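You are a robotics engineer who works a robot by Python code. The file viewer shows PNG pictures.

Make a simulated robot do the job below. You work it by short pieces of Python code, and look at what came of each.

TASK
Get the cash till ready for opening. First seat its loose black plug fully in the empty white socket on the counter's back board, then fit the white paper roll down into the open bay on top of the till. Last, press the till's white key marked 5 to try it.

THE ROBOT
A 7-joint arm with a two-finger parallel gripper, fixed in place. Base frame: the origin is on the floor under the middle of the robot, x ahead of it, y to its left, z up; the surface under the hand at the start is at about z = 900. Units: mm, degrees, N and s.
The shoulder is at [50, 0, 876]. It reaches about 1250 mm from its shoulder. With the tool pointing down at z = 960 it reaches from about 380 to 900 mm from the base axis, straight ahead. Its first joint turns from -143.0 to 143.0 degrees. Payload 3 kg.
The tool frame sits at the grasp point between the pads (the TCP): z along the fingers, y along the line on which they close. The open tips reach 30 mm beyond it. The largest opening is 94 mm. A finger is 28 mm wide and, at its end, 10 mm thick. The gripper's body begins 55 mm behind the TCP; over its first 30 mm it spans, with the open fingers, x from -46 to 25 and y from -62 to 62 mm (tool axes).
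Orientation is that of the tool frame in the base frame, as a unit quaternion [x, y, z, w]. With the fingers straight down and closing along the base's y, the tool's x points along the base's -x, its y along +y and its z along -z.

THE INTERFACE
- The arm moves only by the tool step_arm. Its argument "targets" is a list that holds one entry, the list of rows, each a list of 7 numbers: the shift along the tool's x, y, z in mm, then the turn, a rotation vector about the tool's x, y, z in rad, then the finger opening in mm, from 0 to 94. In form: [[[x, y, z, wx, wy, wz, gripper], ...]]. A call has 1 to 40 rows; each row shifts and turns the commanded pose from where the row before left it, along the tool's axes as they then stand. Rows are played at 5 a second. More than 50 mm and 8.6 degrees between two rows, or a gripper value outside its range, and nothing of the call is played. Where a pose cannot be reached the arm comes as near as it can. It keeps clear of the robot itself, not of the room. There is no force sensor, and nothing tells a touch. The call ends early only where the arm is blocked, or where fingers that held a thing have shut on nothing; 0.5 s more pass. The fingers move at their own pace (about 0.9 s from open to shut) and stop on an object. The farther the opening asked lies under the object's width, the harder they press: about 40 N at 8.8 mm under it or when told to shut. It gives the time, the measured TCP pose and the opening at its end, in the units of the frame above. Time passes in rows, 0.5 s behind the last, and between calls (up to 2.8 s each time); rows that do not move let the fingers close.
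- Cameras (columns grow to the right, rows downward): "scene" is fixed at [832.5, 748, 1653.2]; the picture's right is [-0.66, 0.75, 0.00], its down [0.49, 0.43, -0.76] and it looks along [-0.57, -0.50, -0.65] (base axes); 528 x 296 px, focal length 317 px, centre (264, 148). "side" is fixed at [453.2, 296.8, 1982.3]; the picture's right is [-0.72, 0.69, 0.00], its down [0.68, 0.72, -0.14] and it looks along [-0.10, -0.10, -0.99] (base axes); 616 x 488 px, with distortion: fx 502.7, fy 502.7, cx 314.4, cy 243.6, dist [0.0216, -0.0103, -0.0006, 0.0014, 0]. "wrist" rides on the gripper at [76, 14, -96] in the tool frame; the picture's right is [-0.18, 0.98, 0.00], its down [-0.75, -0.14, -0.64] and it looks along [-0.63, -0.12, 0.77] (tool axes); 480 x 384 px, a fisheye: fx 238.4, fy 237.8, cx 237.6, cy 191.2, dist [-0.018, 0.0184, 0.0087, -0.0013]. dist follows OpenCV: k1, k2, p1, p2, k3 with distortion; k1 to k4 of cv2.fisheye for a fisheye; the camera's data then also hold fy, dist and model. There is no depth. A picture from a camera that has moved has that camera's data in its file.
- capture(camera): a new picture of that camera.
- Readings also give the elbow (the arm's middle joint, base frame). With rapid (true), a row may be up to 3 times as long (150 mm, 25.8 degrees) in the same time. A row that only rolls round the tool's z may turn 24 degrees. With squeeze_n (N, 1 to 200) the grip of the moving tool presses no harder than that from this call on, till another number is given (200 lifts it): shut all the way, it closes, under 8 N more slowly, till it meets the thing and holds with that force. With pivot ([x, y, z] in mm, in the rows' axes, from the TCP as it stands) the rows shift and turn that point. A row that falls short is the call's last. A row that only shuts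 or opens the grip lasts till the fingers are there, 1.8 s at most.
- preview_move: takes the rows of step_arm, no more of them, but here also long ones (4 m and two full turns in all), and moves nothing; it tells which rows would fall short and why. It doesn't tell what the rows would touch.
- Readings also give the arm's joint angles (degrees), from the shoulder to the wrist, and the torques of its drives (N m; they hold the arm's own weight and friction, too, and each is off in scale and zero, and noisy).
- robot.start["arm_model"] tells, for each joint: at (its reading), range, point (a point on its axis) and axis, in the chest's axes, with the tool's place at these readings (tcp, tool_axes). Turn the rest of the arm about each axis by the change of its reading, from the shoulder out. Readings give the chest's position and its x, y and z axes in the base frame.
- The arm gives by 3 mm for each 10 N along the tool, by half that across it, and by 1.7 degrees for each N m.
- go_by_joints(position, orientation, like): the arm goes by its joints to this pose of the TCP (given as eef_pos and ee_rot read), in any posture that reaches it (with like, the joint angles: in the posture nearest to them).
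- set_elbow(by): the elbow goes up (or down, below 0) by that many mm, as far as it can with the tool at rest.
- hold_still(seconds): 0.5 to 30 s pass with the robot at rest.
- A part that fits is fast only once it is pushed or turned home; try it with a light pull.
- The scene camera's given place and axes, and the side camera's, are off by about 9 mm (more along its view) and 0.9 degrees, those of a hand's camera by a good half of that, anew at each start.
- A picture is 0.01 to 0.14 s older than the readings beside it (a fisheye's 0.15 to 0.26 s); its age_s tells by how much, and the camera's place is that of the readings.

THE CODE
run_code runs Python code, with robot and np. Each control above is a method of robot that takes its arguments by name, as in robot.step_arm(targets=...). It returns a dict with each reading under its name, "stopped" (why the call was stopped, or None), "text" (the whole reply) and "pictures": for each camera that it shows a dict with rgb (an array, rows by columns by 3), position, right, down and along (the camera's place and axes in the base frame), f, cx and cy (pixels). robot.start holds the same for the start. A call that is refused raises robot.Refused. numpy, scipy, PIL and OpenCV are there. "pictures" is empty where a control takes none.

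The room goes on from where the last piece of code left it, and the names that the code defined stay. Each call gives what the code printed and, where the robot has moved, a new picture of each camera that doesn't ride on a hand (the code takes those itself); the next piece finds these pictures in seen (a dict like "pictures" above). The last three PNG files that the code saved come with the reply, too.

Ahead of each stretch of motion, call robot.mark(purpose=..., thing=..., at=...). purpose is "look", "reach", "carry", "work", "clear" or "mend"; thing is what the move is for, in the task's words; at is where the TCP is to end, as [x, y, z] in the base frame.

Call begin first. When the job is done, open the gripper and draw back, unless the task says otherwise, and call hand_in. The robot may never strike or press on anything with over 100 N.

Request:
begin()

```text
The code runs in /workdir/runs/start0.
time: 0.0
eef_pos: [213.8, 522.4, 1267.7]
ee_rot: [0.0, 1.0, 0.0, 0.0]
opening: 94.0
joint angles: [-72.4, 6.1, -0.1, 14.3, 0.2, 34.9, 72.5]
joint torques: [-0.13, -16.41, -0.87, -5.52, 0.25, 0.06, 0.08]
elbow: [132.7, 264.1, 1519.0]
chest position: [-0.4, 0.8, 960.5]
chest axes: [[1.0, 0.0, 0.0], [0.0, 1.0, -0.0001], [0.0, 0.0001, 1.0]]
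at 0 s; pictures: scene, side
```

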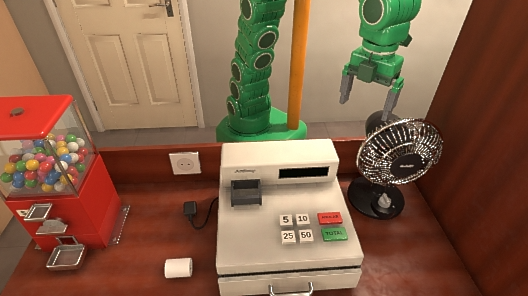

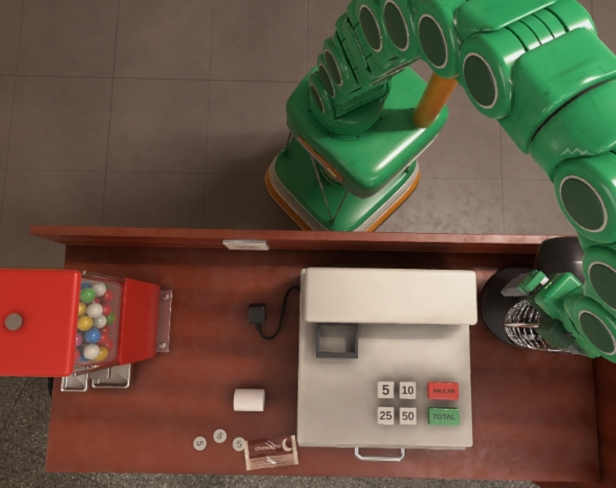

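```python
import numpy as np, cv2
from PIL import Image
s=robot.start
for k,v in s.items():
    if k!='pictures': print(k, v)
for k,p in s['pictures'].items():
    print(k,{a:(b if a!='rgb' else b.shape) for a,b in p.items()})
w=robot.capture(camera='wrist')
print(w.keys())
p=w['pictures']['wrist']
print({a:(b if a!='rgb' else b.shape) for a,b in p.items()})
def up(rgb,name,f=3,box=None):
    im=Image.fromarray(rgb)
    if box: im=im.crop(box)
    im=im.resize((int(im.width*f),int(im.height*f)),Image.BICUBIC); im.save(name)
up(s['pictures']['scene']['rgb'],'a.png',3)
up(s['pictures']['side']['rgb'],'b.png',2.5)
up(p['rgb'],'c.png',2)
```

```text
stopped None
text time: 0.0
eef_pos: [213.8, 522.4, 1267.7]
ee_rot: [0.0, 1.0, 0.0, 0.0]
opening: 94.0
joint angles: [-72.4, 6.1, -0.1, 14.3, 0.2, 34.9, 72.5]
joint torques: [-0.13, -16.41, -0.87, -5.52, 0.25, 0.06, 0.08]
elbow: [132.7, 264.1, 1519.0]
chest position: [-0.4, 0.8, 960.5]
chest axes: [[1.0, 0.0, 0.0], [0.0, 1.0, -0.0001], [0.0, 0.0001, 1.0]]
time 0.0
eef_pos [213.8, 522.4, 1267.7]
ee_rot [0.0, 1.0, 0.0, 0.0]
opening 94.0
joint angles [-72.4, 6.1, -0.1, 14.3, 0.2, 34.9, 72.5]
joint torques [-0.13, -16.41, -0.87, -5.52, 0.25, 0.06, 0.08]
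elbow [132.7, 264.1, 1519.0]
chest position [-0.4, 0.8, 960.5]
chest axes [[1.0, 0.0, 0.0], [0.0, 1.0, -0.0001], [0.0, 0.0001, 1.0]]
arm_model {'at': [-72.38, 6.08, -0.12, 14.27, 0.23, 34.9, 72.51], 'range': [[-141.0, 141.0], [-24.0, 37.0], [-36.0, 36.0], [-17.0, 37.0], [-164.0, 164.0], [-39.0, 39.0], [-172.0, 172.0]], 'point': [[50.0, -0.1, -84.8], [57.8, 24.6, 161.6], [73.1, 73.4, 317.0], [132.7, 265.0, 559.4], [156.5, 340.5, 580.2], [213.8, 522.1, 502.4], [213.8, 522.1, 442.4]], 'axis': [[0.0, 0.0001, -1.0], [-2.8592, 0.9083, 0.0], [0.5752, 1.8106, -0.6254], [-3.8138, 1.2061, -0.0157], [0.2907, 0.9225, 0.2538], [-2.8613, 0.9017, 0.0], [0.0, -0.0001, -1.0]], 'slides': [False, False, False, False, False, False, False], 'tcp': [213.8, 522.1, 307.4], 'tool_axes': [[-1.0, 0.0001, 0.0], [0.0001, 1.0, -0.0001], [0.0, -0.0001, -1.0]]}
scene {'position': array([ 832.5,  748. , 1653.2]), 'right': array([-0.6625,  0.749 ,  0.    ]), 'down': array([ 0.4904,  0.4338, -0.7559]), 'along': array([-0.5662, -0.5008, -0.6547]), 'f': 316.9, 'cx': 264.0, 'cy': 148.0, 'age_s': 0.073, 'rgb': (296, 528, 3)}
wrist {'position': array([ 137.8,  536.7, 1365.8]), 'right': array([ 1.842e-01,  9.829e-01, -5.000e-04]), 'down': array([ 0.7533, -0.1408,  0.6424]), 'along': array([ 0.6312, -0.1187, -0.7664]), 'f': 238.4, 'cx': 237.6, 'cy': 191.2, 'fy': 237.8, 'dist': array([-0.018 ,  0.0184,  0.0087, -0.0013]), 'model': 'fisheye', 'age_s': 0.184, 'rgb': (384, 480, 3)}
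side {'position': array([ 453.2,  296.8, 1982.3]), 'right': array([-0.7227,  0.6912,  0.    ]), 'down': array([ 0.6844,  0.7157, -0.1391]), 'along': array([-0.0961, -0.1005, -0.9903]), 'f': 502.7, 'cx': 314.4, 'cy': 243.6, 'fy': 502.7, 'dist': array([ 0.0216, -0.0103, -0.0006,  0.0014,  0.    ]), 'model': 'radial', 'age_s': 0.105, 'rgb': (488, 616, 3)}
dict_keys(['stopped', 'text', 'taken', 'pictures'])
{'position': array([ 137.8,  536.7, 1365.8]), 'right': array([ 1.842e-01,  9.829e-01, -5.000e-04]), 'down': array([ 0.7533, -0.1408,  0.6424]), 'along': array([ 0.6312, -0.1187, -0.7664]), 'f': 238.4, 'cx': 237.6, 'cy': 191.2, 'fy': 237.8, 'dist': array([-0.018 ,  0.0184,  0.0087, -0.0013]), 'model': 'fisheye', 'age_s': 0.184, 'rgb': (384, 480, 3)}
at 0 s; pictures: a.png, b.png, c.png
```

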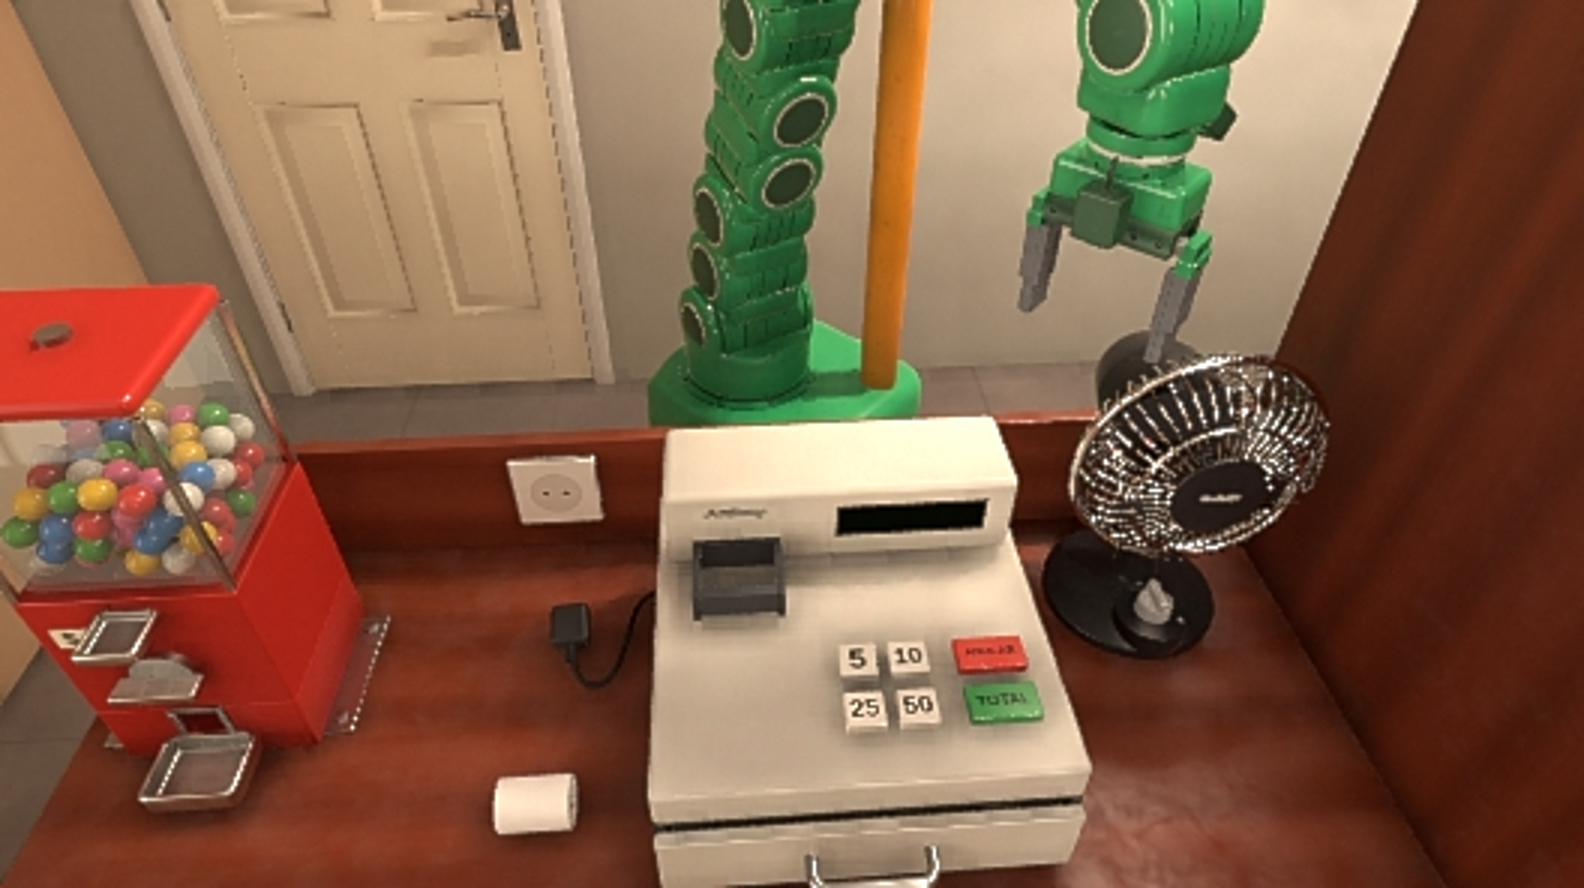

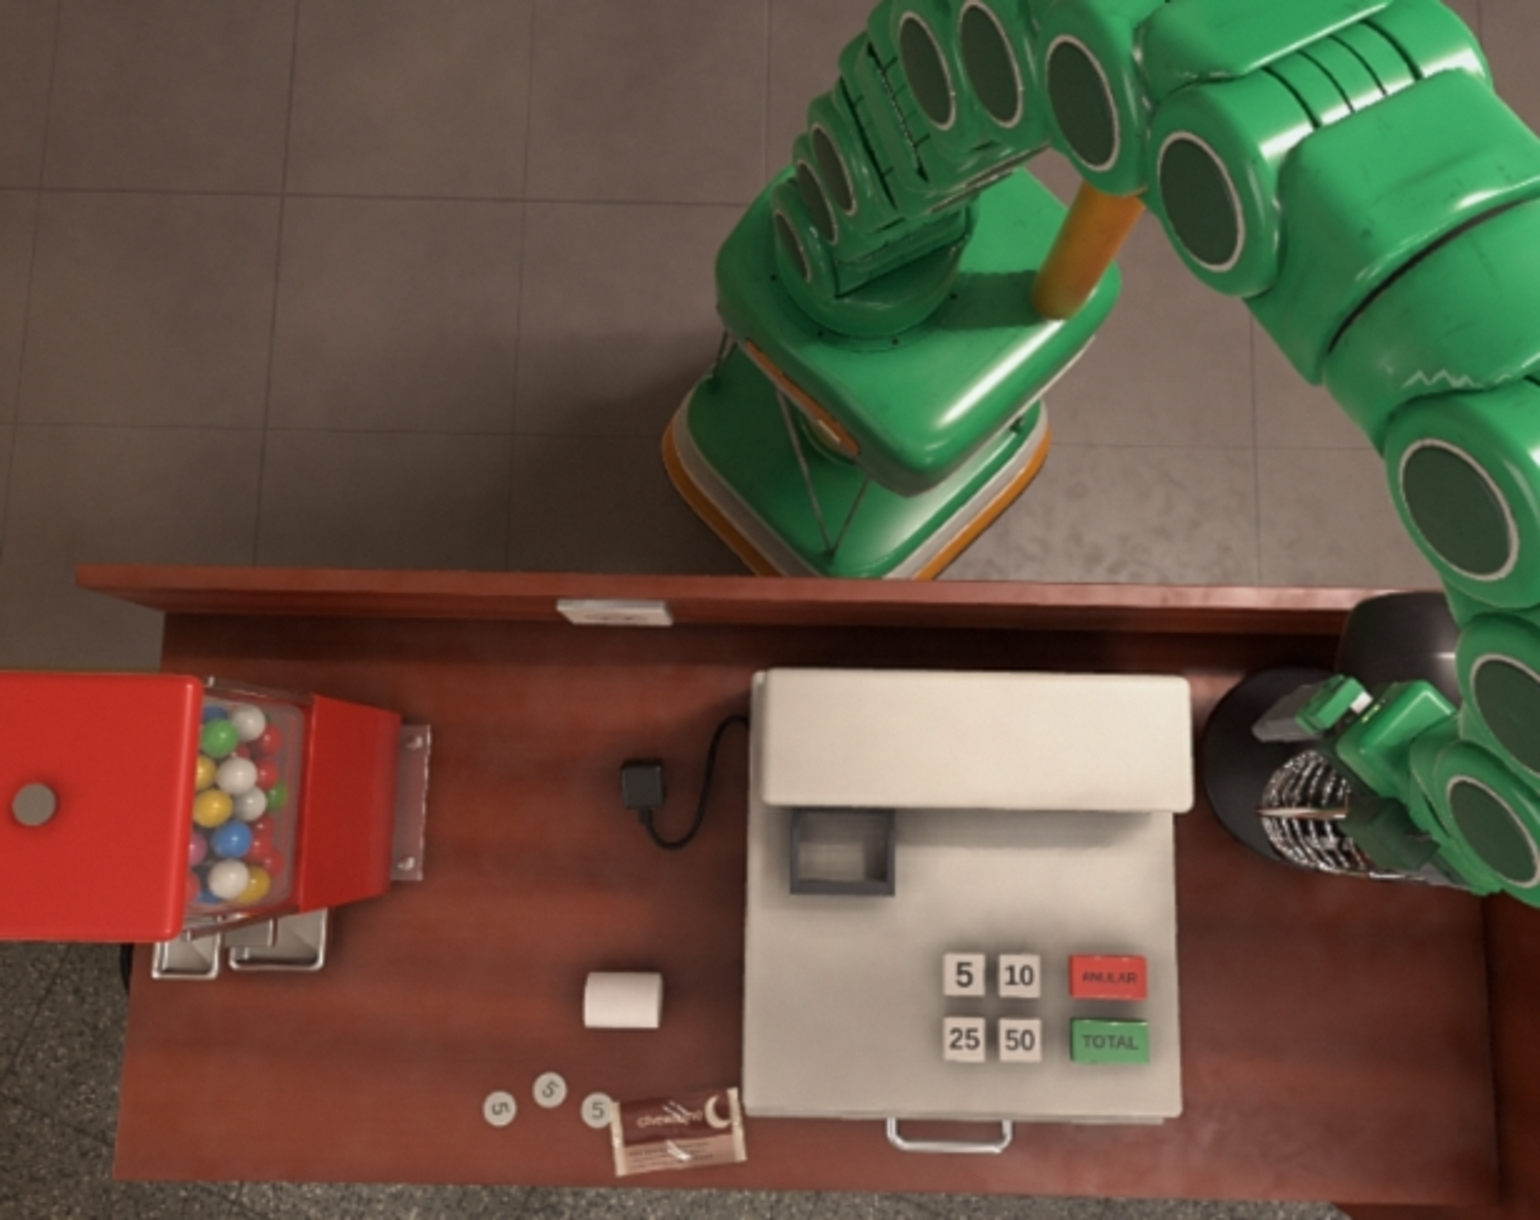

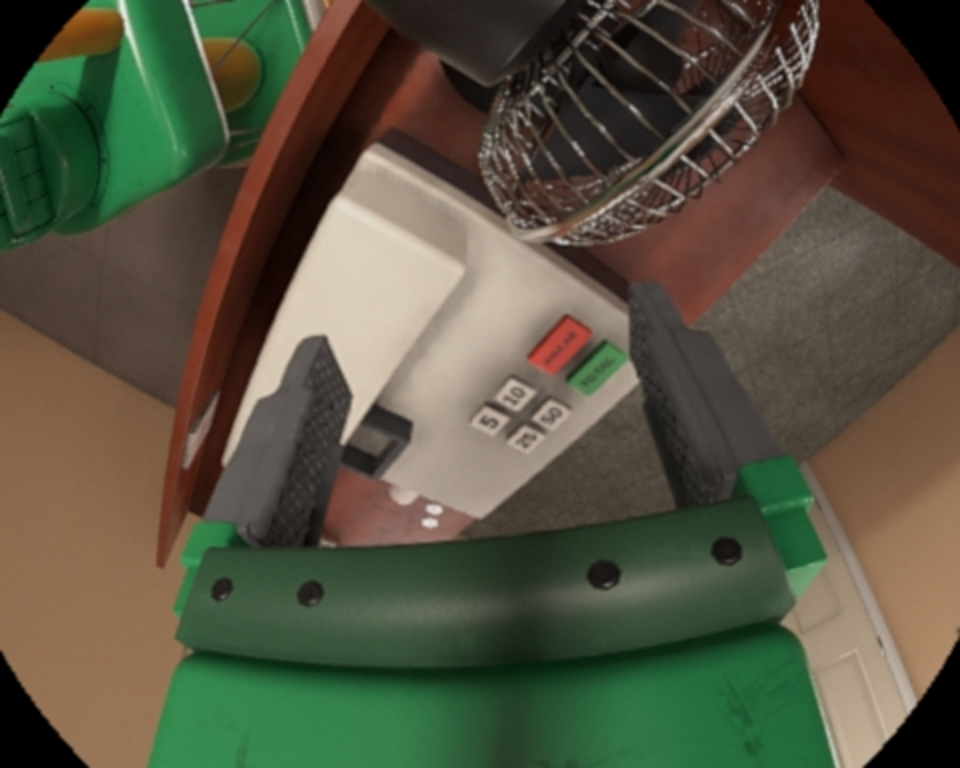

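```python
from scipy.spatial.transform import Rotation as Rot
from scipy.optimize import least_squares
np.set_printoptions(precision=2,suppress=True,linewidth=150)
def Rc(p): return np.array([p['right'],p['down'],p['along']],float)
def K(p): return np.array([[p['f'],0,p['cx']],[0,p.get('fy',p['f']),p['cy']],[0,0,1.]])
def proj(p,X):
    X=np.atleast_2d(np.array(X,float)); c=(X-p['position'])@Rc(p).T
    m=p.get('model')
    if m=='fisheye':
        r=np.hypot(c[:,0],c[:,1]); th=np.arctan2(r,c[:,2]); k=p['dist']
        td=th*(1+k[0]*th**2+k[1]*th**4+k[2]*th**6+k[3]*th**8)
        return np.c_[p['f']*td*c[:,0]/r+p['cx'],p['fy']*td*c[:,1]/r+p['cy']]
    d=p.get('dist',np.zeros(5))
    return cv2.projectPoints(c,np.zeros(3),np.zeros(3),K(p),np.array(d,float))[0][:,0]
def ray(p,uv):
    m=p.get('model'); uv=np.array(uv,float)
    if m=='fisheye':
        a=(uv[0]-p['cx'])/p['f']; b=(uv[1]-p['cy'])/p['fy']; td=np.hypot(a,b); k=p['dist']; th=td
        for i in range(30): th=td/(1+k[0]*th**2+k[1]*th**4+k[2]*th**6+k[3]*th**8)
        c=np.array([np.sin(th)*a/td,np.sin(th)*b/td,np.cos(th)])
    else:
        n=cv2.undistortPoints(uv.reshape(1,1,2),K(p),np.array(p.get('dist',np.zeros(5)),float))[0,0]
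        c=np.array([n[0],n[1],1.])
    d=c@Rc(p); return d/np.linalg.norm(d)
def onz(p,uv,z):
    d=ray(p,uv); o=np.array(p['position']); return o+d*(z-o[2])/d[2]
def tri(obs):
    A=np.zeros((3,3)); b=np.zeros(3)
    for p,uv in obs:
        d=ray(p,uv); M=np.eye(3)-np.outer(d,d); A+=M; b+=M@p['position']
    X=np.linalg.solve(A,b)
    return X,[np.round(proj(p,X)[0]-uv,1) for p,uv in obs]
from PIL import ImageDraw
def zoom(p,box,f,name=None,gamma=1.0,step=10,marks=None):
    rgb=p['rgb'] if isinstance(p,dict) else p
    a=(255*(np.clip(rgb,0,255)/255.)**gamma).astype(np.uint8)
    im=Image.fromarray(a).crop(box); im=im.resize((im.width*f,im.height*f),Image.BICUBIC)
    d=ImageDraw.Draw(im)
    for u in range((box[0]+step-1)//step*step,box[2],step):
        x=(u-box[0]+.5)*f; d.line([x,0,x,8],fill=(0,255,255)); d.text((x+2,8),str(u),fill=(0,255,255))
    for v in range((box[1]+step-1)//step*step,box[3],step):
        y=(v-box[1]+.5)*f; d.line([0,y,8,y],fill=(0,255,255)); d.text((10,y-5),str(v),fill=(0,255,255))
    if marks is not None:
        for u,v in marks:
            x=(u-box[0]+.5)*f;y=(v-box[1]+.5)*f; d.ellipse([x-2,y-2,x+2,y+2],fill=(0,255,0))
    if name: im.save(name)
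    return im
def avg(cam,n=8):
    ps=[robot.capture(camera=cam)['pictures'][cam] for i in range(n)]
    p=dict(ps[-1]); p['rgb']=np.mean([q['rgb'].astype(float) for q in ps],0); return p
SC0=avg('scene'); SD0=avg('side'); W0=avg('wrist',4)
zoom(SC0,(160,140,280,240),12,'a.png',0.7)
zoom(SD0,(210,225,380,375),8,'b.png',0.7)
print(robot.capture(camera='side')['text'])
```

```text
taken
at 0 s; pictures: a.png, b.png
```

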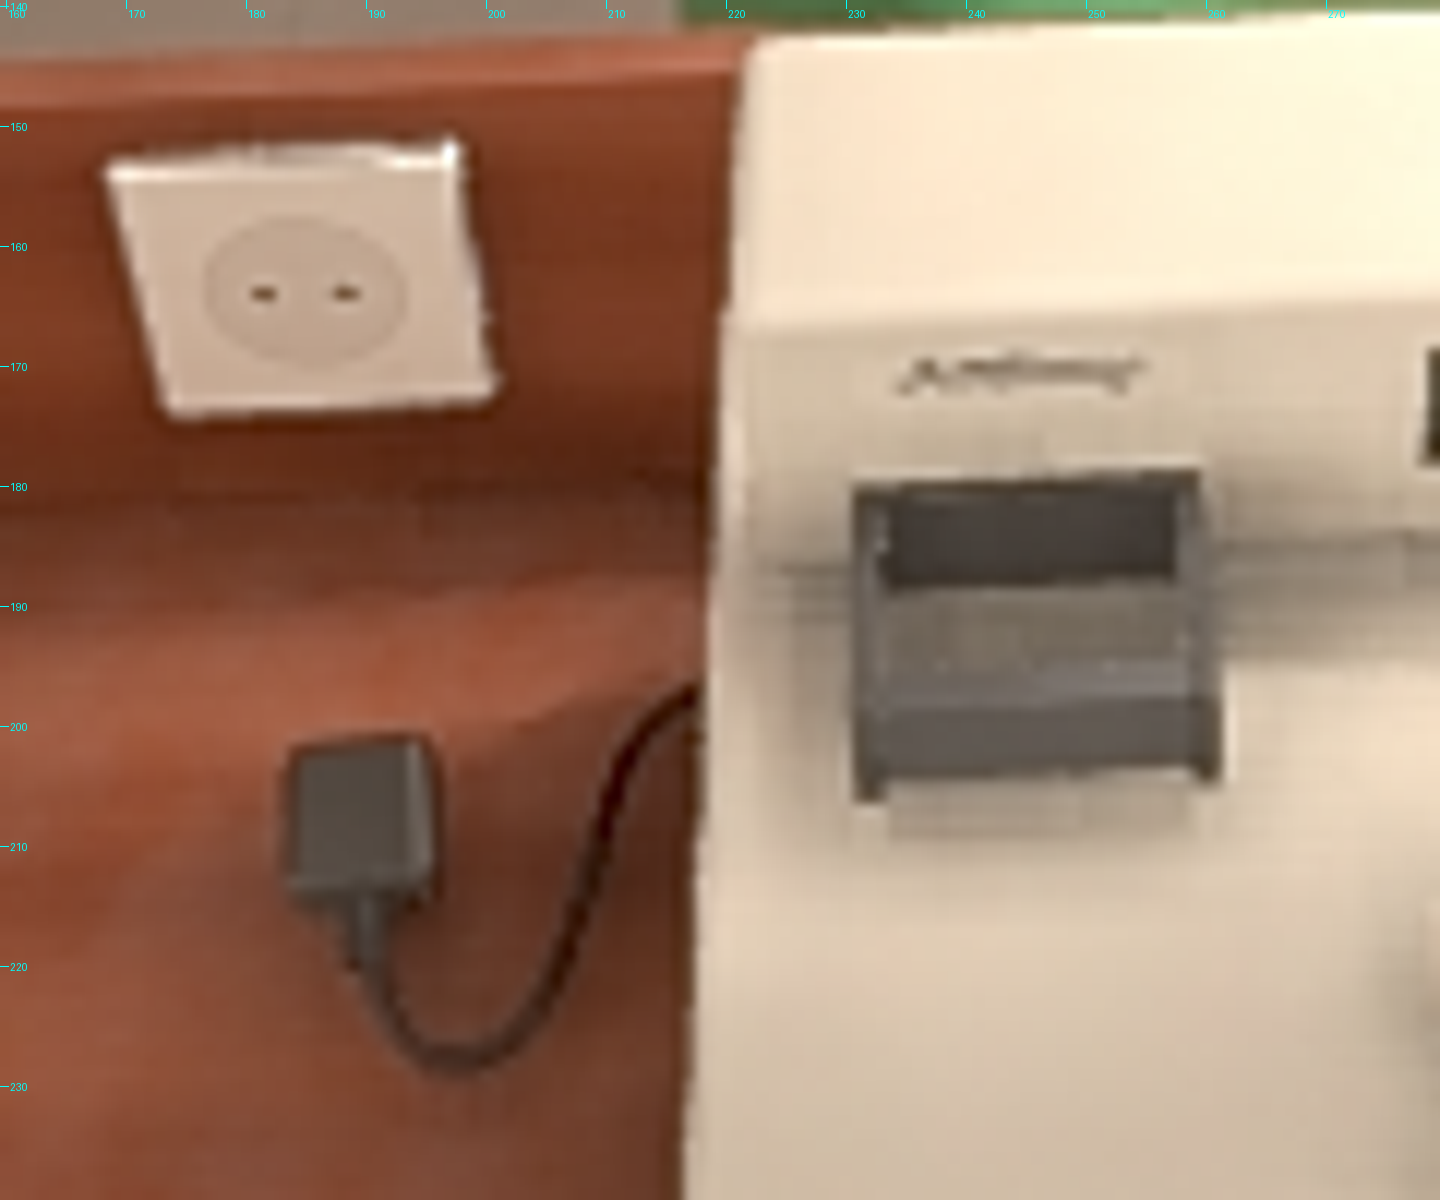

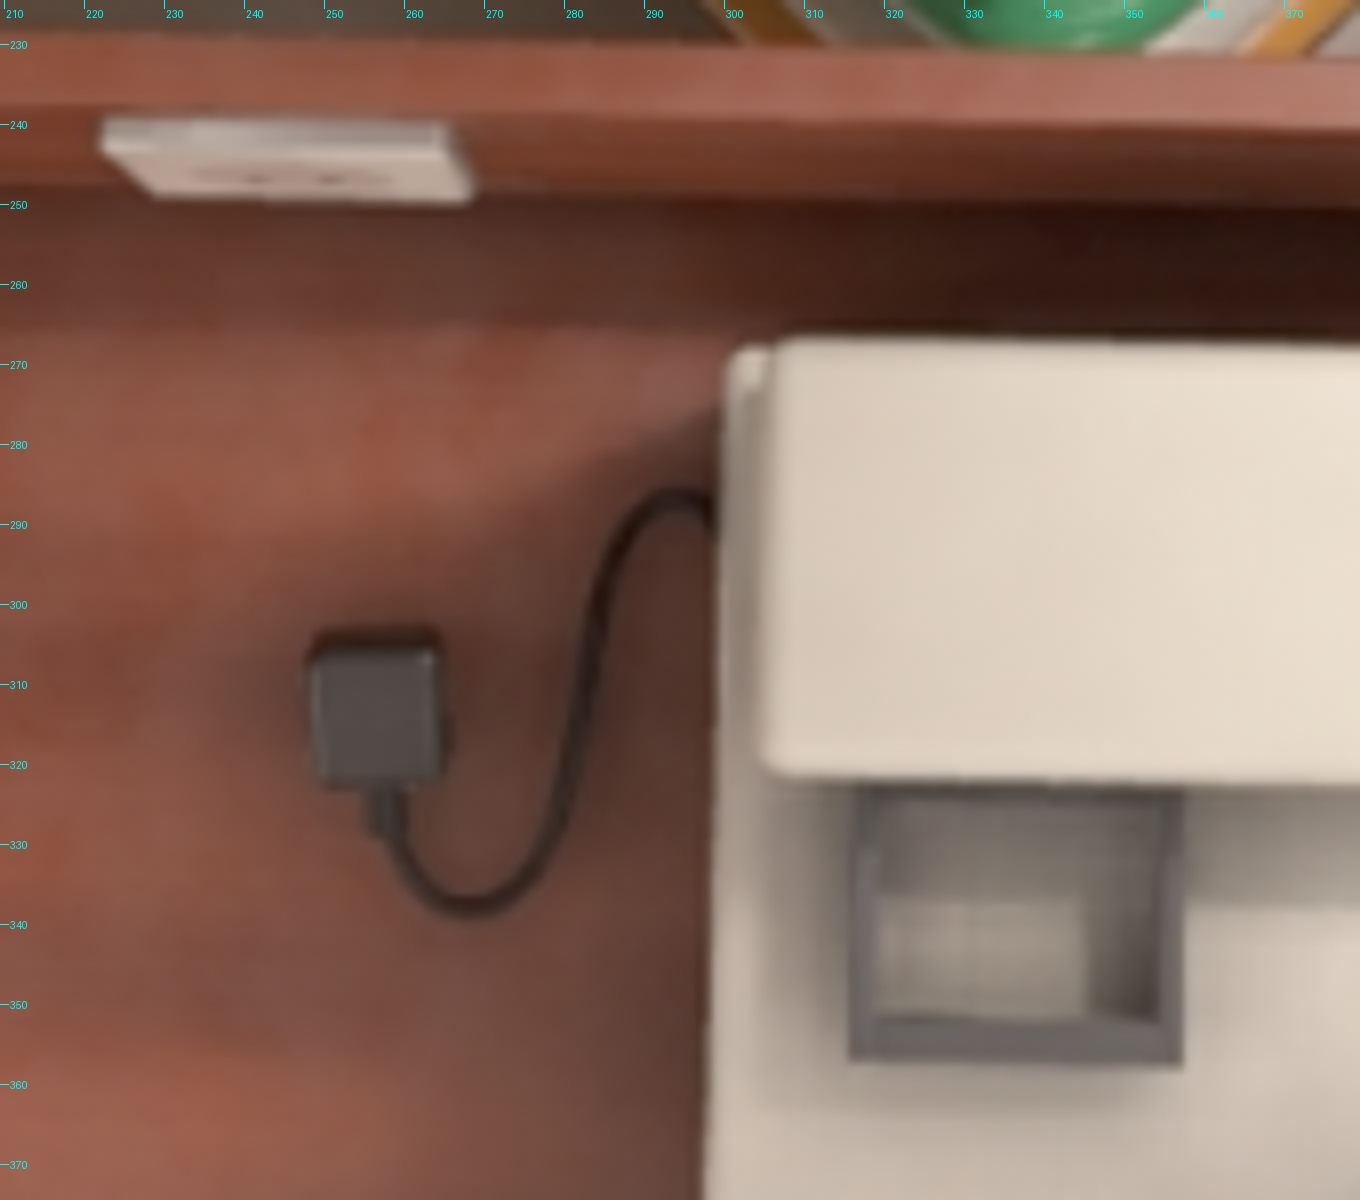

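```python
zoom(SC0,(155,130,375,296),7,'a.png',0.8)
zoom(SD0,(220,255,490,475),6,'b.png',0.8)
zoom(W0,(70,50,340,290),5,'c.png',0.8)
```

```text
at 0 s; pictures: a.png, b.png, c.png
```

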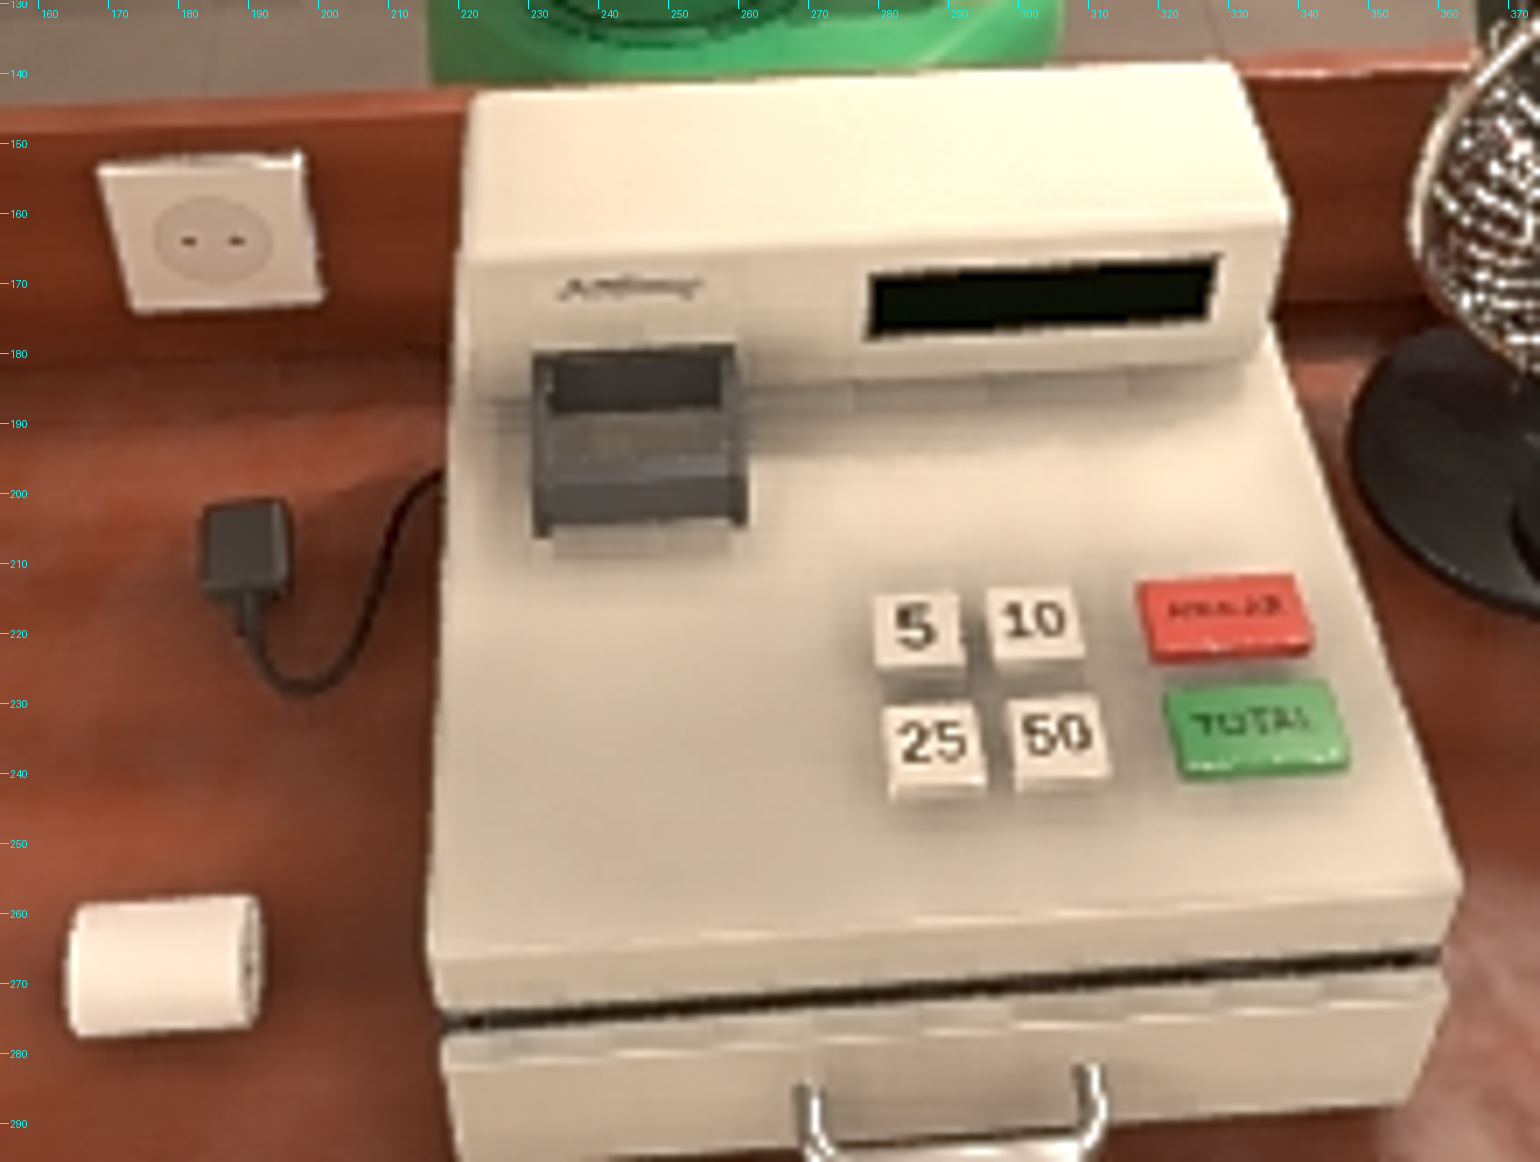

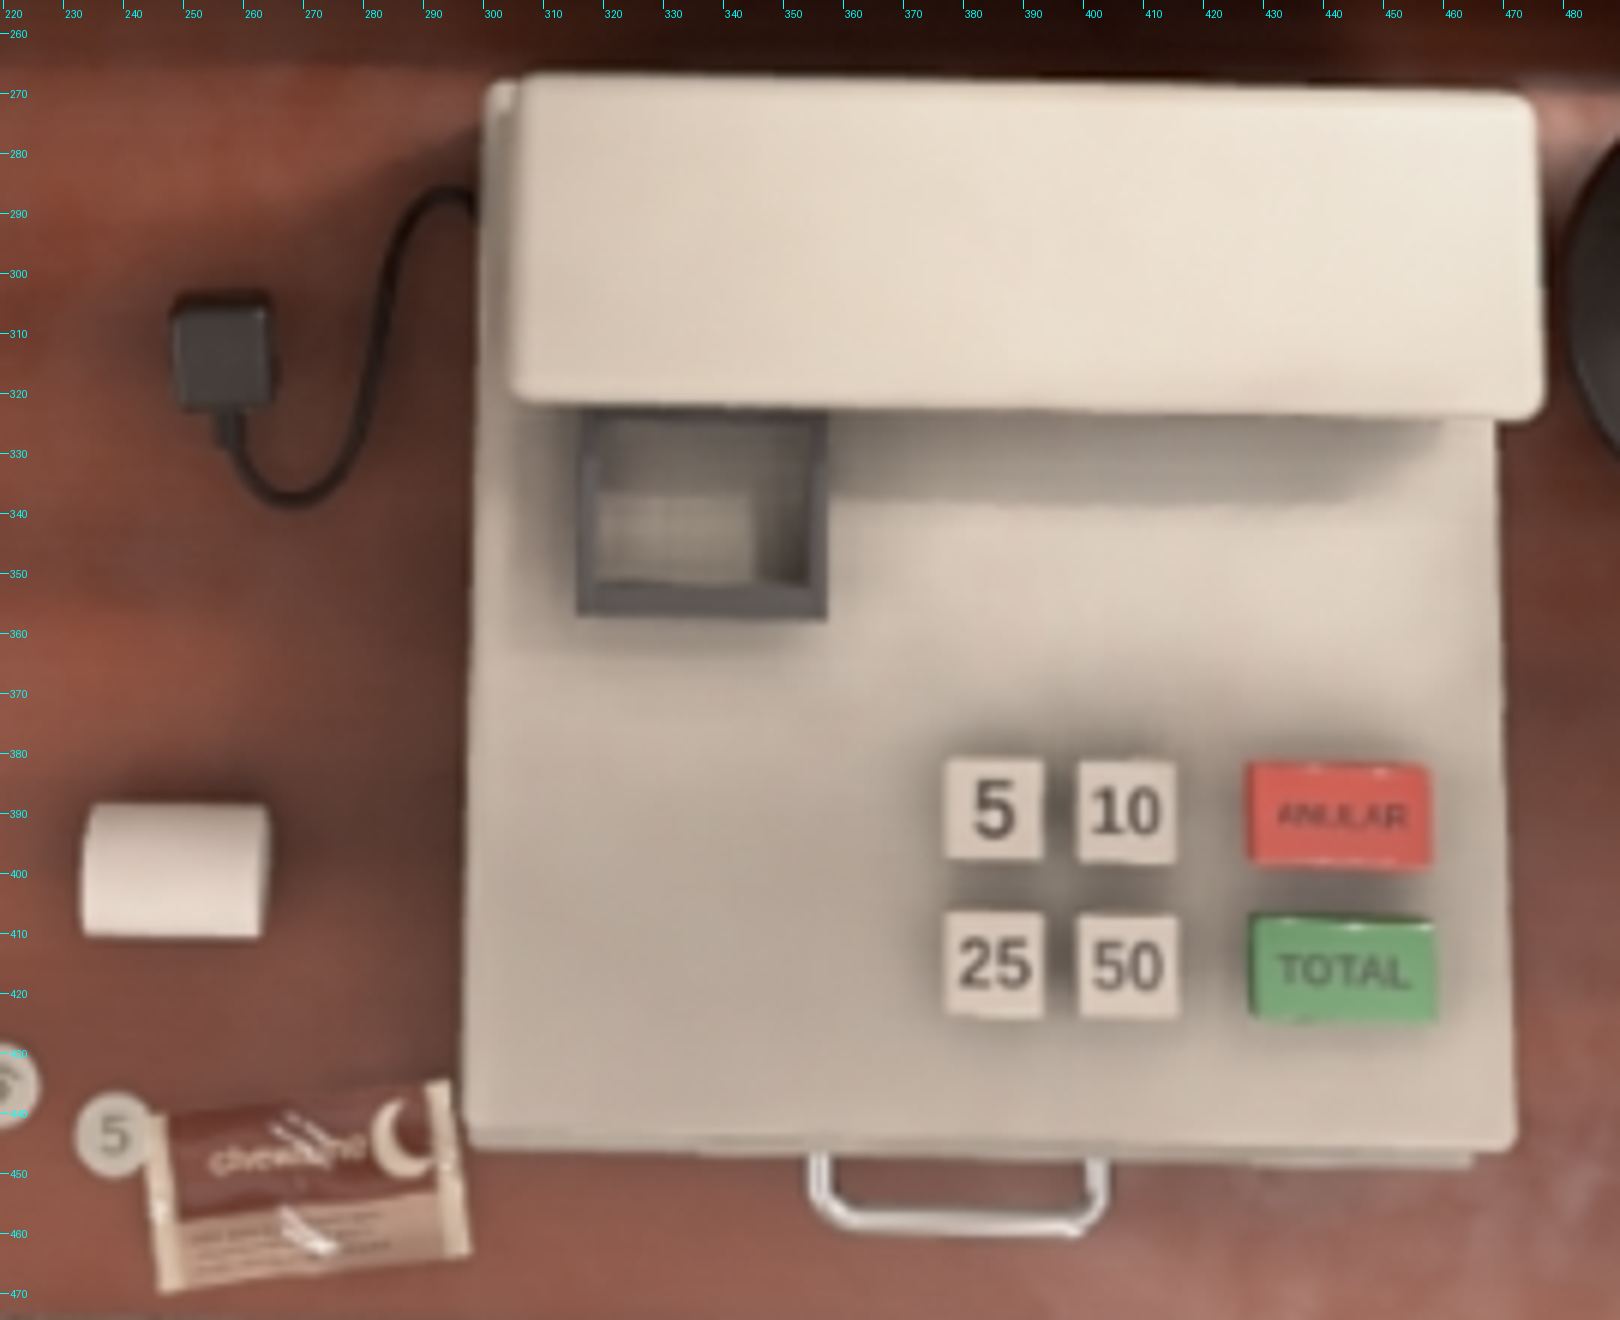

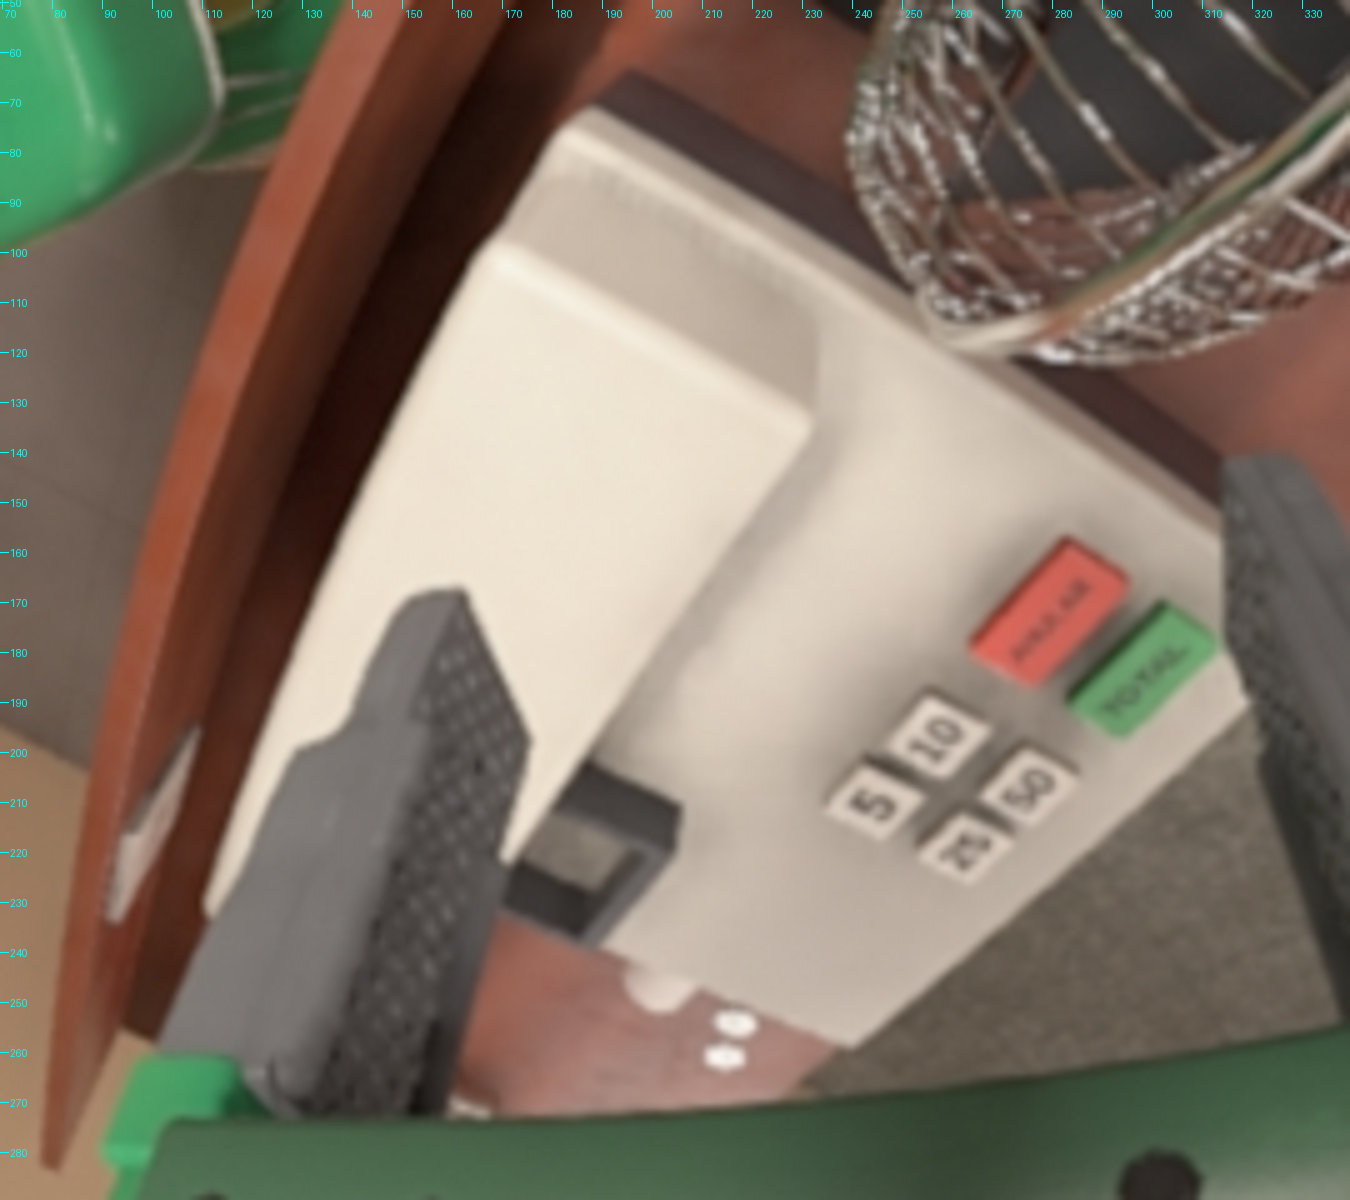

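```python
def z2(box,f): return lambda x,y:(box[0]+x/f-.5,box[1]+y/f-.5)
a=z2((155,130),7); b=z2((220,255),6); c=z2((70,50),5); a1=z2((160,140),12); b1=z2((210,225),8)
P={
'k5':dict(sc=a(917,627),sd=b(994,809),w0=c(873,803)),
'k10':dict(sc=a(1035,621),sd=b(1127,812),w0=c(938,738)),
'k25':dict(sc=a(933,742),sd=b(994,965),w0=c(967,852)),
'k50':dict(sc=a(1057,735),sd=b(1129,967),w0=c(1031,788)),
'kred':dict(sc=a(1226,611),sd=b(1341,816),w0=c(1051,616)),
'kgrn':dict(sc=a(1256,722),sd=b(1345,970),w0=c(1145,675)),
'tillFL':dict(sc=a(430,960),sd=b(468,1140),w0=c(853,1046)),
'tillFR':dict(sc=a(1460,888),sd=b(1517,1148)),
'towFR':dict(sc=a(1287,215),sd=b(1543,416),w0=c(808,427)),
'towBR':dict(sc=a(1232,63),sd=b(1532,95),w0=c(482,255)),
'towBL':dict(sc=a(474,94),sd=b(520,76),w0=c(207,912)),
'towFL':dict(sc=a(464,262),sd=b(513,399)),
'bayFR':dict(sc=a1(1222,698),sd=b1(1184,1066),w0=c(677,845)),
'bayFL':dict(sc=a1(853,714),sd=b1(849,1060),w0=c(588,945)),
'holeL':dict(sc=a1(263,293),sd=b1(257,179)),
'holeR':dict(sc=a1(346,293),sd=b1(331,180)),
'sockTL':dict(sc=a1(107,172),sd=b1(99,147),w0=c(113,923)),
'sockTR':dict(sc=a1(455,160),sd=b1(444,148)),
'sockBL':dict(sc=a1(168,418),sd=b1(155,198)),
'sockBR':dict(sc=a1(494,400),sd=b1(470,202),w0=c(199,730)),
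'plug':dict(sc=a1(355,812),sd=b1(376,716)),
'roll':dict(sc=a(164,966),sd=b(175,870)),
}
cams=dict(sc=SC0,sd=SD0,w0=W0)
X0={}
for k,o in P.items():
    X,e=tri([(cams[n],uv) for n,uv in o.items()]); X0[k]=X; print(k,X,e)
```

```text
k5 [ 456.23  485.74 1036.88] [array([ 0.9, -0.1]), array([-0.1,  1.9]), array([-2. , -0.4])]
k10 [ 427.67  514.35 1036.79] [array([ 1., -0.]), array([-0.1,  2. ]), array([-2.3, -0.4])]
k25 [ 488.59  518.12 1038.59] [array([ 1. , -0.2]), array([-0. ,  2.3]), array([-2.1, -0.5])]
k50 [ 459.32  546.4  1037.38] [array([ 1.1, -0.1]), array([-0.,  2.]), array([-2.2, -0.4])]
kred [ 380.83  560.08 1035.76] [array([1., 0.]), array([0.3, 1.7]), array([-2.5, -0.3])]
kgrn [ 412.25  591.87 1036.68] [array([ 1.2, -0. ]), array([0.3, 1.8]), array([-2.5, -0.2])]
tillFL [ 640.86  446.01 1023.36] [array([ 1.3, -0.2]), array([-0.9,  1.8]), array([-1.1, -0.3])]
tillFR [ 409.91  666.43 1017.46] [array([ 0.5, -0.1]), array([-0.7, -0.1])]
towFR [ 264.36  501.86 1102.03] [array([1.2, 0.1]), array([-0.8,  0.9]), array([-2.3, -0. ])]
towBR [ 201.26  436.71 1100.86] [array([ 0.5, -0.3]), array([-1.2,  2. ]), array([-2.1, -1.5])]
towBL [ 411.85  228.65 1099.75] [array([1.2, 0.2]), array([-1.5,  2.4]), array([-2.2, -0.5])]
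towFL [ 475.59  291.97 1097.64] [array([ 1.3, -0.1]), array([-1.8,  0.2])]
bayFR [ 453.63  408.47 1049.82] [array([1.3, 0.3]), array([-0.6,  1.7]), array([-2.2, -0. ])]
bayFL [ 507.22  354.33 1050.68] [array([1. , 0.1]), array([-0.8,  1.2]), array([-1.2, -0.1])]
holeL [470.24  95.8  979.74] [array([ 1.6, -0.1]), array([-2.4,  0.3])]
holeR [456.02 109.16 977.92] [array([ 1.2, -0.1]), array([-1.8,  0.2])]
sockTL [ 493.23   74.72 1023.98] [array([ 1.5, -0. ]), array([-2.3,  1.6]), array([-0.9, -0.3])]
sockTR [ 430.68  130.07 1019.04] [array([ 1.1, -0.1]), array([-1.7,  0.2])]
sockBL [493.2   72.69 936.04] [array([ 1.4, -0.1]), array([-2.1,  0.3])]
sockBR [436.17 135.03 942.34] [array([ 0.8, -0.3]), array([-1.6,  2.1]), array([-1.1, -0.8])]
plug [542.44 211.64 934.66] [array([ 1.4, -0.1]), array([-1.9,  0.3])]
roll [672.5  326.82 917.65] [array([ 1.3, -0.2]), array([-1.5,  0.3])]
at 0 s; pictures: none, as the robot has not moved
```

```python
def Rdown(az,tilt=0):
    a=np.radians(az); x=np.array([np.cos(a),np.sin(a),0]); z=np.array([0,0,-1.]); y=np.cross(z,x)
    return Rot.from_matrix(np.c_[x,y,z])*Rot.from_rotvec([0,np.radians(tilt),0])
CMD=dict(p=np.array(s['eef_pos'],float),R=Rot.from_quat(s['ee_rot']),g=94.)
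LAST=s
from scipy.interpolate import PchipInterpolator, CubicSpline
def rows_from(poses,start=None):
    st=start or CMD; p,R=st['p'],st['R']; rows=[]
    for q,Q,g in poses:
        rows.append([*map(float,R.inv().apply(q-p)),*map(float,(R.inv()*Q).as_rotvec()),float(g)]); p,R=q,Q
    return rows
def path(wps,v=35,w=7,start=None,n=None,ease=True):
    st=start or CMD
    ps=[st['p']]+[np.array(x[0],float) for x in wps]; Rs=[st['R']]+[x[1] for x in wps]; gs=[st['g']]+[x[2] for x in wps]
    seg=[max(np.linalg.norm(ps[i+1]-ps[i])/v,np.degrees((Rs[i].inv()*Rs[i+1]).magnitude())/w,1e-3) for i in range(len(wps))]
    t=np.r_[0,np.cumsum(seg)]; T=t[-1]
    N=n or max(1,int(np.ceil(T+(2 if ease else 0))))
    sp=np.ones(N)
    if ease and N>=4: sp[0]=sp[-1]=1/3; sp[1]=sp[-2]=2/3
    tt=np.cumsum(sp)/sp.sum()*T
    f=PchipInterpolator(t,np.array(ps)); out=[]
    for x in tt:
        x=min(x,T); i=min(np.searchsorted(t,x,side='right')-1,len(seg)-1); k=(x-t[i])/seg[i]
        out.append((f(x),Rs[i]*Rot.from_rotvec(k*(Rs[i].inv()*Rs[i+1]).as_rotvec()),gs[i]+k*(gs[i+1]-gs[i])))
    return out
def play(poses,**kw):
    global LAST
    r=robot.step_arm(targets=[rows_from(poses)],**kw); LAST=r
    CMD.update(p=np.array(poses[-1][0]),R=poses[-1][1],g=poses[-1][2])
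    print(r['text']); print('stopped',r['stopped'],'| meas-cmd',np.array(r['eef_pos'])-CMD['p'],np.degrees((Rot.from_quat(r['ee_rot'])*CMD['R'].inv()).as_rotvec()))
    return r
def setframe(az):
    global AZ,Nn,U,Z
    AZ=az; Nn=np.array([np.cos(np.radians(az)),np.sin(np.radians(az)),0]); U=np.array([-Nn[1],Nn[0],0]); Z=np.array([0,0,1.])
def loc(X): X=np.array(X); return np.array([X@U,X@Nn,X[2]])
def glo(u,n,z): return u*U+n*Nn+z*Z
e1=onz(SD0,(32,225.5),1030); e2=onz(SD0,(560,236),1030); d=e2-e1; print('board az',np.degrees(np.arctan2(d[1],d[0]))-90)
setframe(45.3)
for k,X in X0.items(): print(k,loc(X))
for z in (1150,1180,1200,1220): print('fan top',z,loc(onz(SC0,(415,118),z)),loc(onz(SD0,(520,325),z)), loc(onz(W0,(335,75),z)))
print('tcp',loc(CMD['p']))
wp=[(np.array([430,370,1240.]),Rdown(95),80),(np.array([542,212,1080.]),Rdown(48),60),(np.array([542,212,935.]),Rdown(48),60),(np.array([478,118,1000.]),Rdown(45),60),(np.array([672,327,960.]),Rdown(45),60),(np.array([660,320,1150.]),Rdown(45),60),(np.array([460,360,1150.]),Rdown(45),60),(np.array([460,360,1080.]),Rdown(45),60),(np.array([456,486,1070.]),Rdown(45),60)]
print(robot.preview_move(targets=[rows_from(wp)])['text'])
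```

```text
board az 45.12241521966172
k5 [  17.38  666.18 1036.88]
k10 [  57.8   666.42 1036.79]
k25 [  17.15  711.95 1038.59]
k50 [  57.85  711.47 1037.38]
kred [ 123.27  665.98 1035.76]
kgrn [ 123.3   710.67 1036.68]
tillFL [-141.81  767.8  1023.36]
tillFR [ 177.4   762.03 1017.46]
towFR [ 165.1   542.67 1102.03]
towBR [ 164.12  451.98 1100.86]
towBL [-131.91  452.21 1099.75]
towFL [-132.68  542.05 1097.64]
bayFR [ -35.12  609.42 1049.82]
bayFL [-111.3   608.64 1050.68]
holeL [-266.86  398.86  979.74]
holeR [-247.35  398.35  977.92]
sockTL [-298.03  400.04 1023.98]
sockTR [-214.64  395.39 1019.04]
sockBL [-299.44  398.58  936.04]
sockBR [-215.05  402.78  942.34]
plug [-236.7   531.98  934.66]
roll [-248.13  705.34  917.65]
fan top 1150 [ 391.51  440.35 1150.  ] [ 221.21  541.02 1150.  ] [ 298.04  575.44 1150.  ]
fan top 1180 [ 364.25  480.71 1180.  ] [ 209.15  540.62 1180.  ] [ 295.47  561.95 1180.  ]
fan top 1200 [ 346.09  507.61 1200.  ] [ 201.11  540.35 1200.  ] [ 293.76  552.96 1200.  ]
fan top 1220 [ 327.92  534.51 1220.  ] [ 193.07  540.08 1220.  ] [ 292.05  543.97 1220.  ]
tcp [ 215.48  521.71 1267.7 ]
every row is in reach
at 0 s; pictures: scene, side
```

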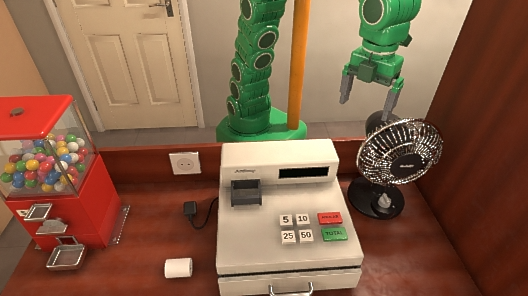

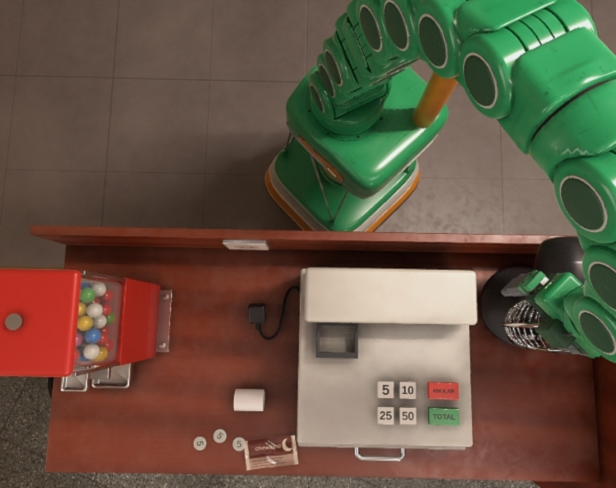

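```python
VIEW={'w0':dict(pic=W0,p=np.array(s['eef_pos']),R=Rot.from_quat(s['ee_rot']))}
def snap(name,n=4):
    p=avg('wrist',n); VIEW[name]=dict(pic=p,p=np.array(LAST['eef_pos']),R=Rot.from_quat(LAST['ee_rot']),cp=CMD['p'].copy(),cR=CMD['R'],g=LAST['opening'],sc=avg('scene',4),sd=avg('side',4)); cams[name]=p; return p
robot.mark(purpose='reach',thing='black plug',at=[float(x) for x in glo(-110,550,1200)])
r=play(path([(glo(140,528,1277),Rdown(165),92),(glo(-110,550,1200),Rdown(75),80)],v=40,w=12))
p=snap('w1'); zoom(p,(0,0,480,384),3,'a.png',0.8,step=20)
```

```text
Traceback (most recent call last):
  File "code6", line 6, in <module>
    r=play(path([(glo(140,528,1277),Rdown(165),92),(glo(-110,550,1200),Rdown(75),80)],v=40,w=12))
  File "code5", line 29, in play
    r=robot.step_arm(targets=[rows_from(poses)],**kw); LAST=r
Refused: row 4 steps farther than a row can; nothing moved
at 0 s; pictures: scene, side
```

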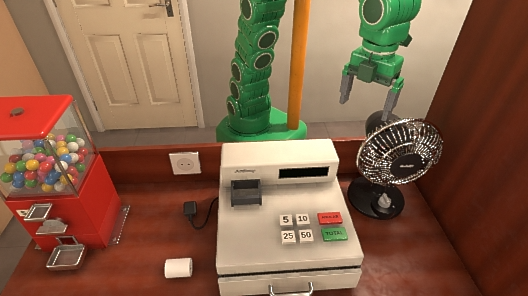

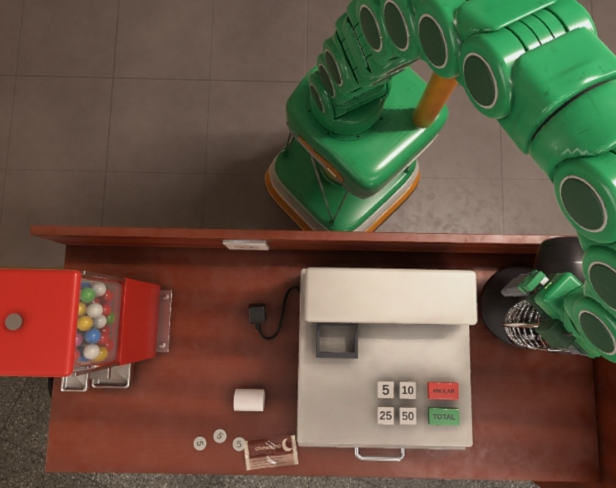

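```python
r=play(path([(glo(140,528,1277),Rdown(165),92),(glo(-110,550,1200),Rdown(75),80)],v=40,w=8.3))
p=snap('w1'); zoom(p,(0,0,480,384),3,'a.png',0.8,step=20)
```

```text
time: 3.4
eef_pos: [464.0, 312.4, 1200.2]
ee_rot: [0.794, 0.608, -0.001, -0.002]
opening: 79.8
joint angles: [-35.8, 4.3, -0.8, 19.4, 1.7, 29.9, 141.3]
joint torques: [-1.0, -16.27, -0.83, -5.86, 0.26, 0.11, 0.06]
elbow: [256.2, 156.2, 1510.2]
joints allow a turn about the tool's z of: [40.0, -340.0]
chest position: [-0.4, 0.8, 960.5]
chest axes: [[1.0, 0.0, 0.0], [0.0, 1.0, -0.0001], [0.0, 0.0001, 1.0]]
stopped None | meas-cmd [-1.06 -1.17  0.2 ] [ 0.11  0.23 -0.11]
at 3 s; pictures: scene, side, a.png
```

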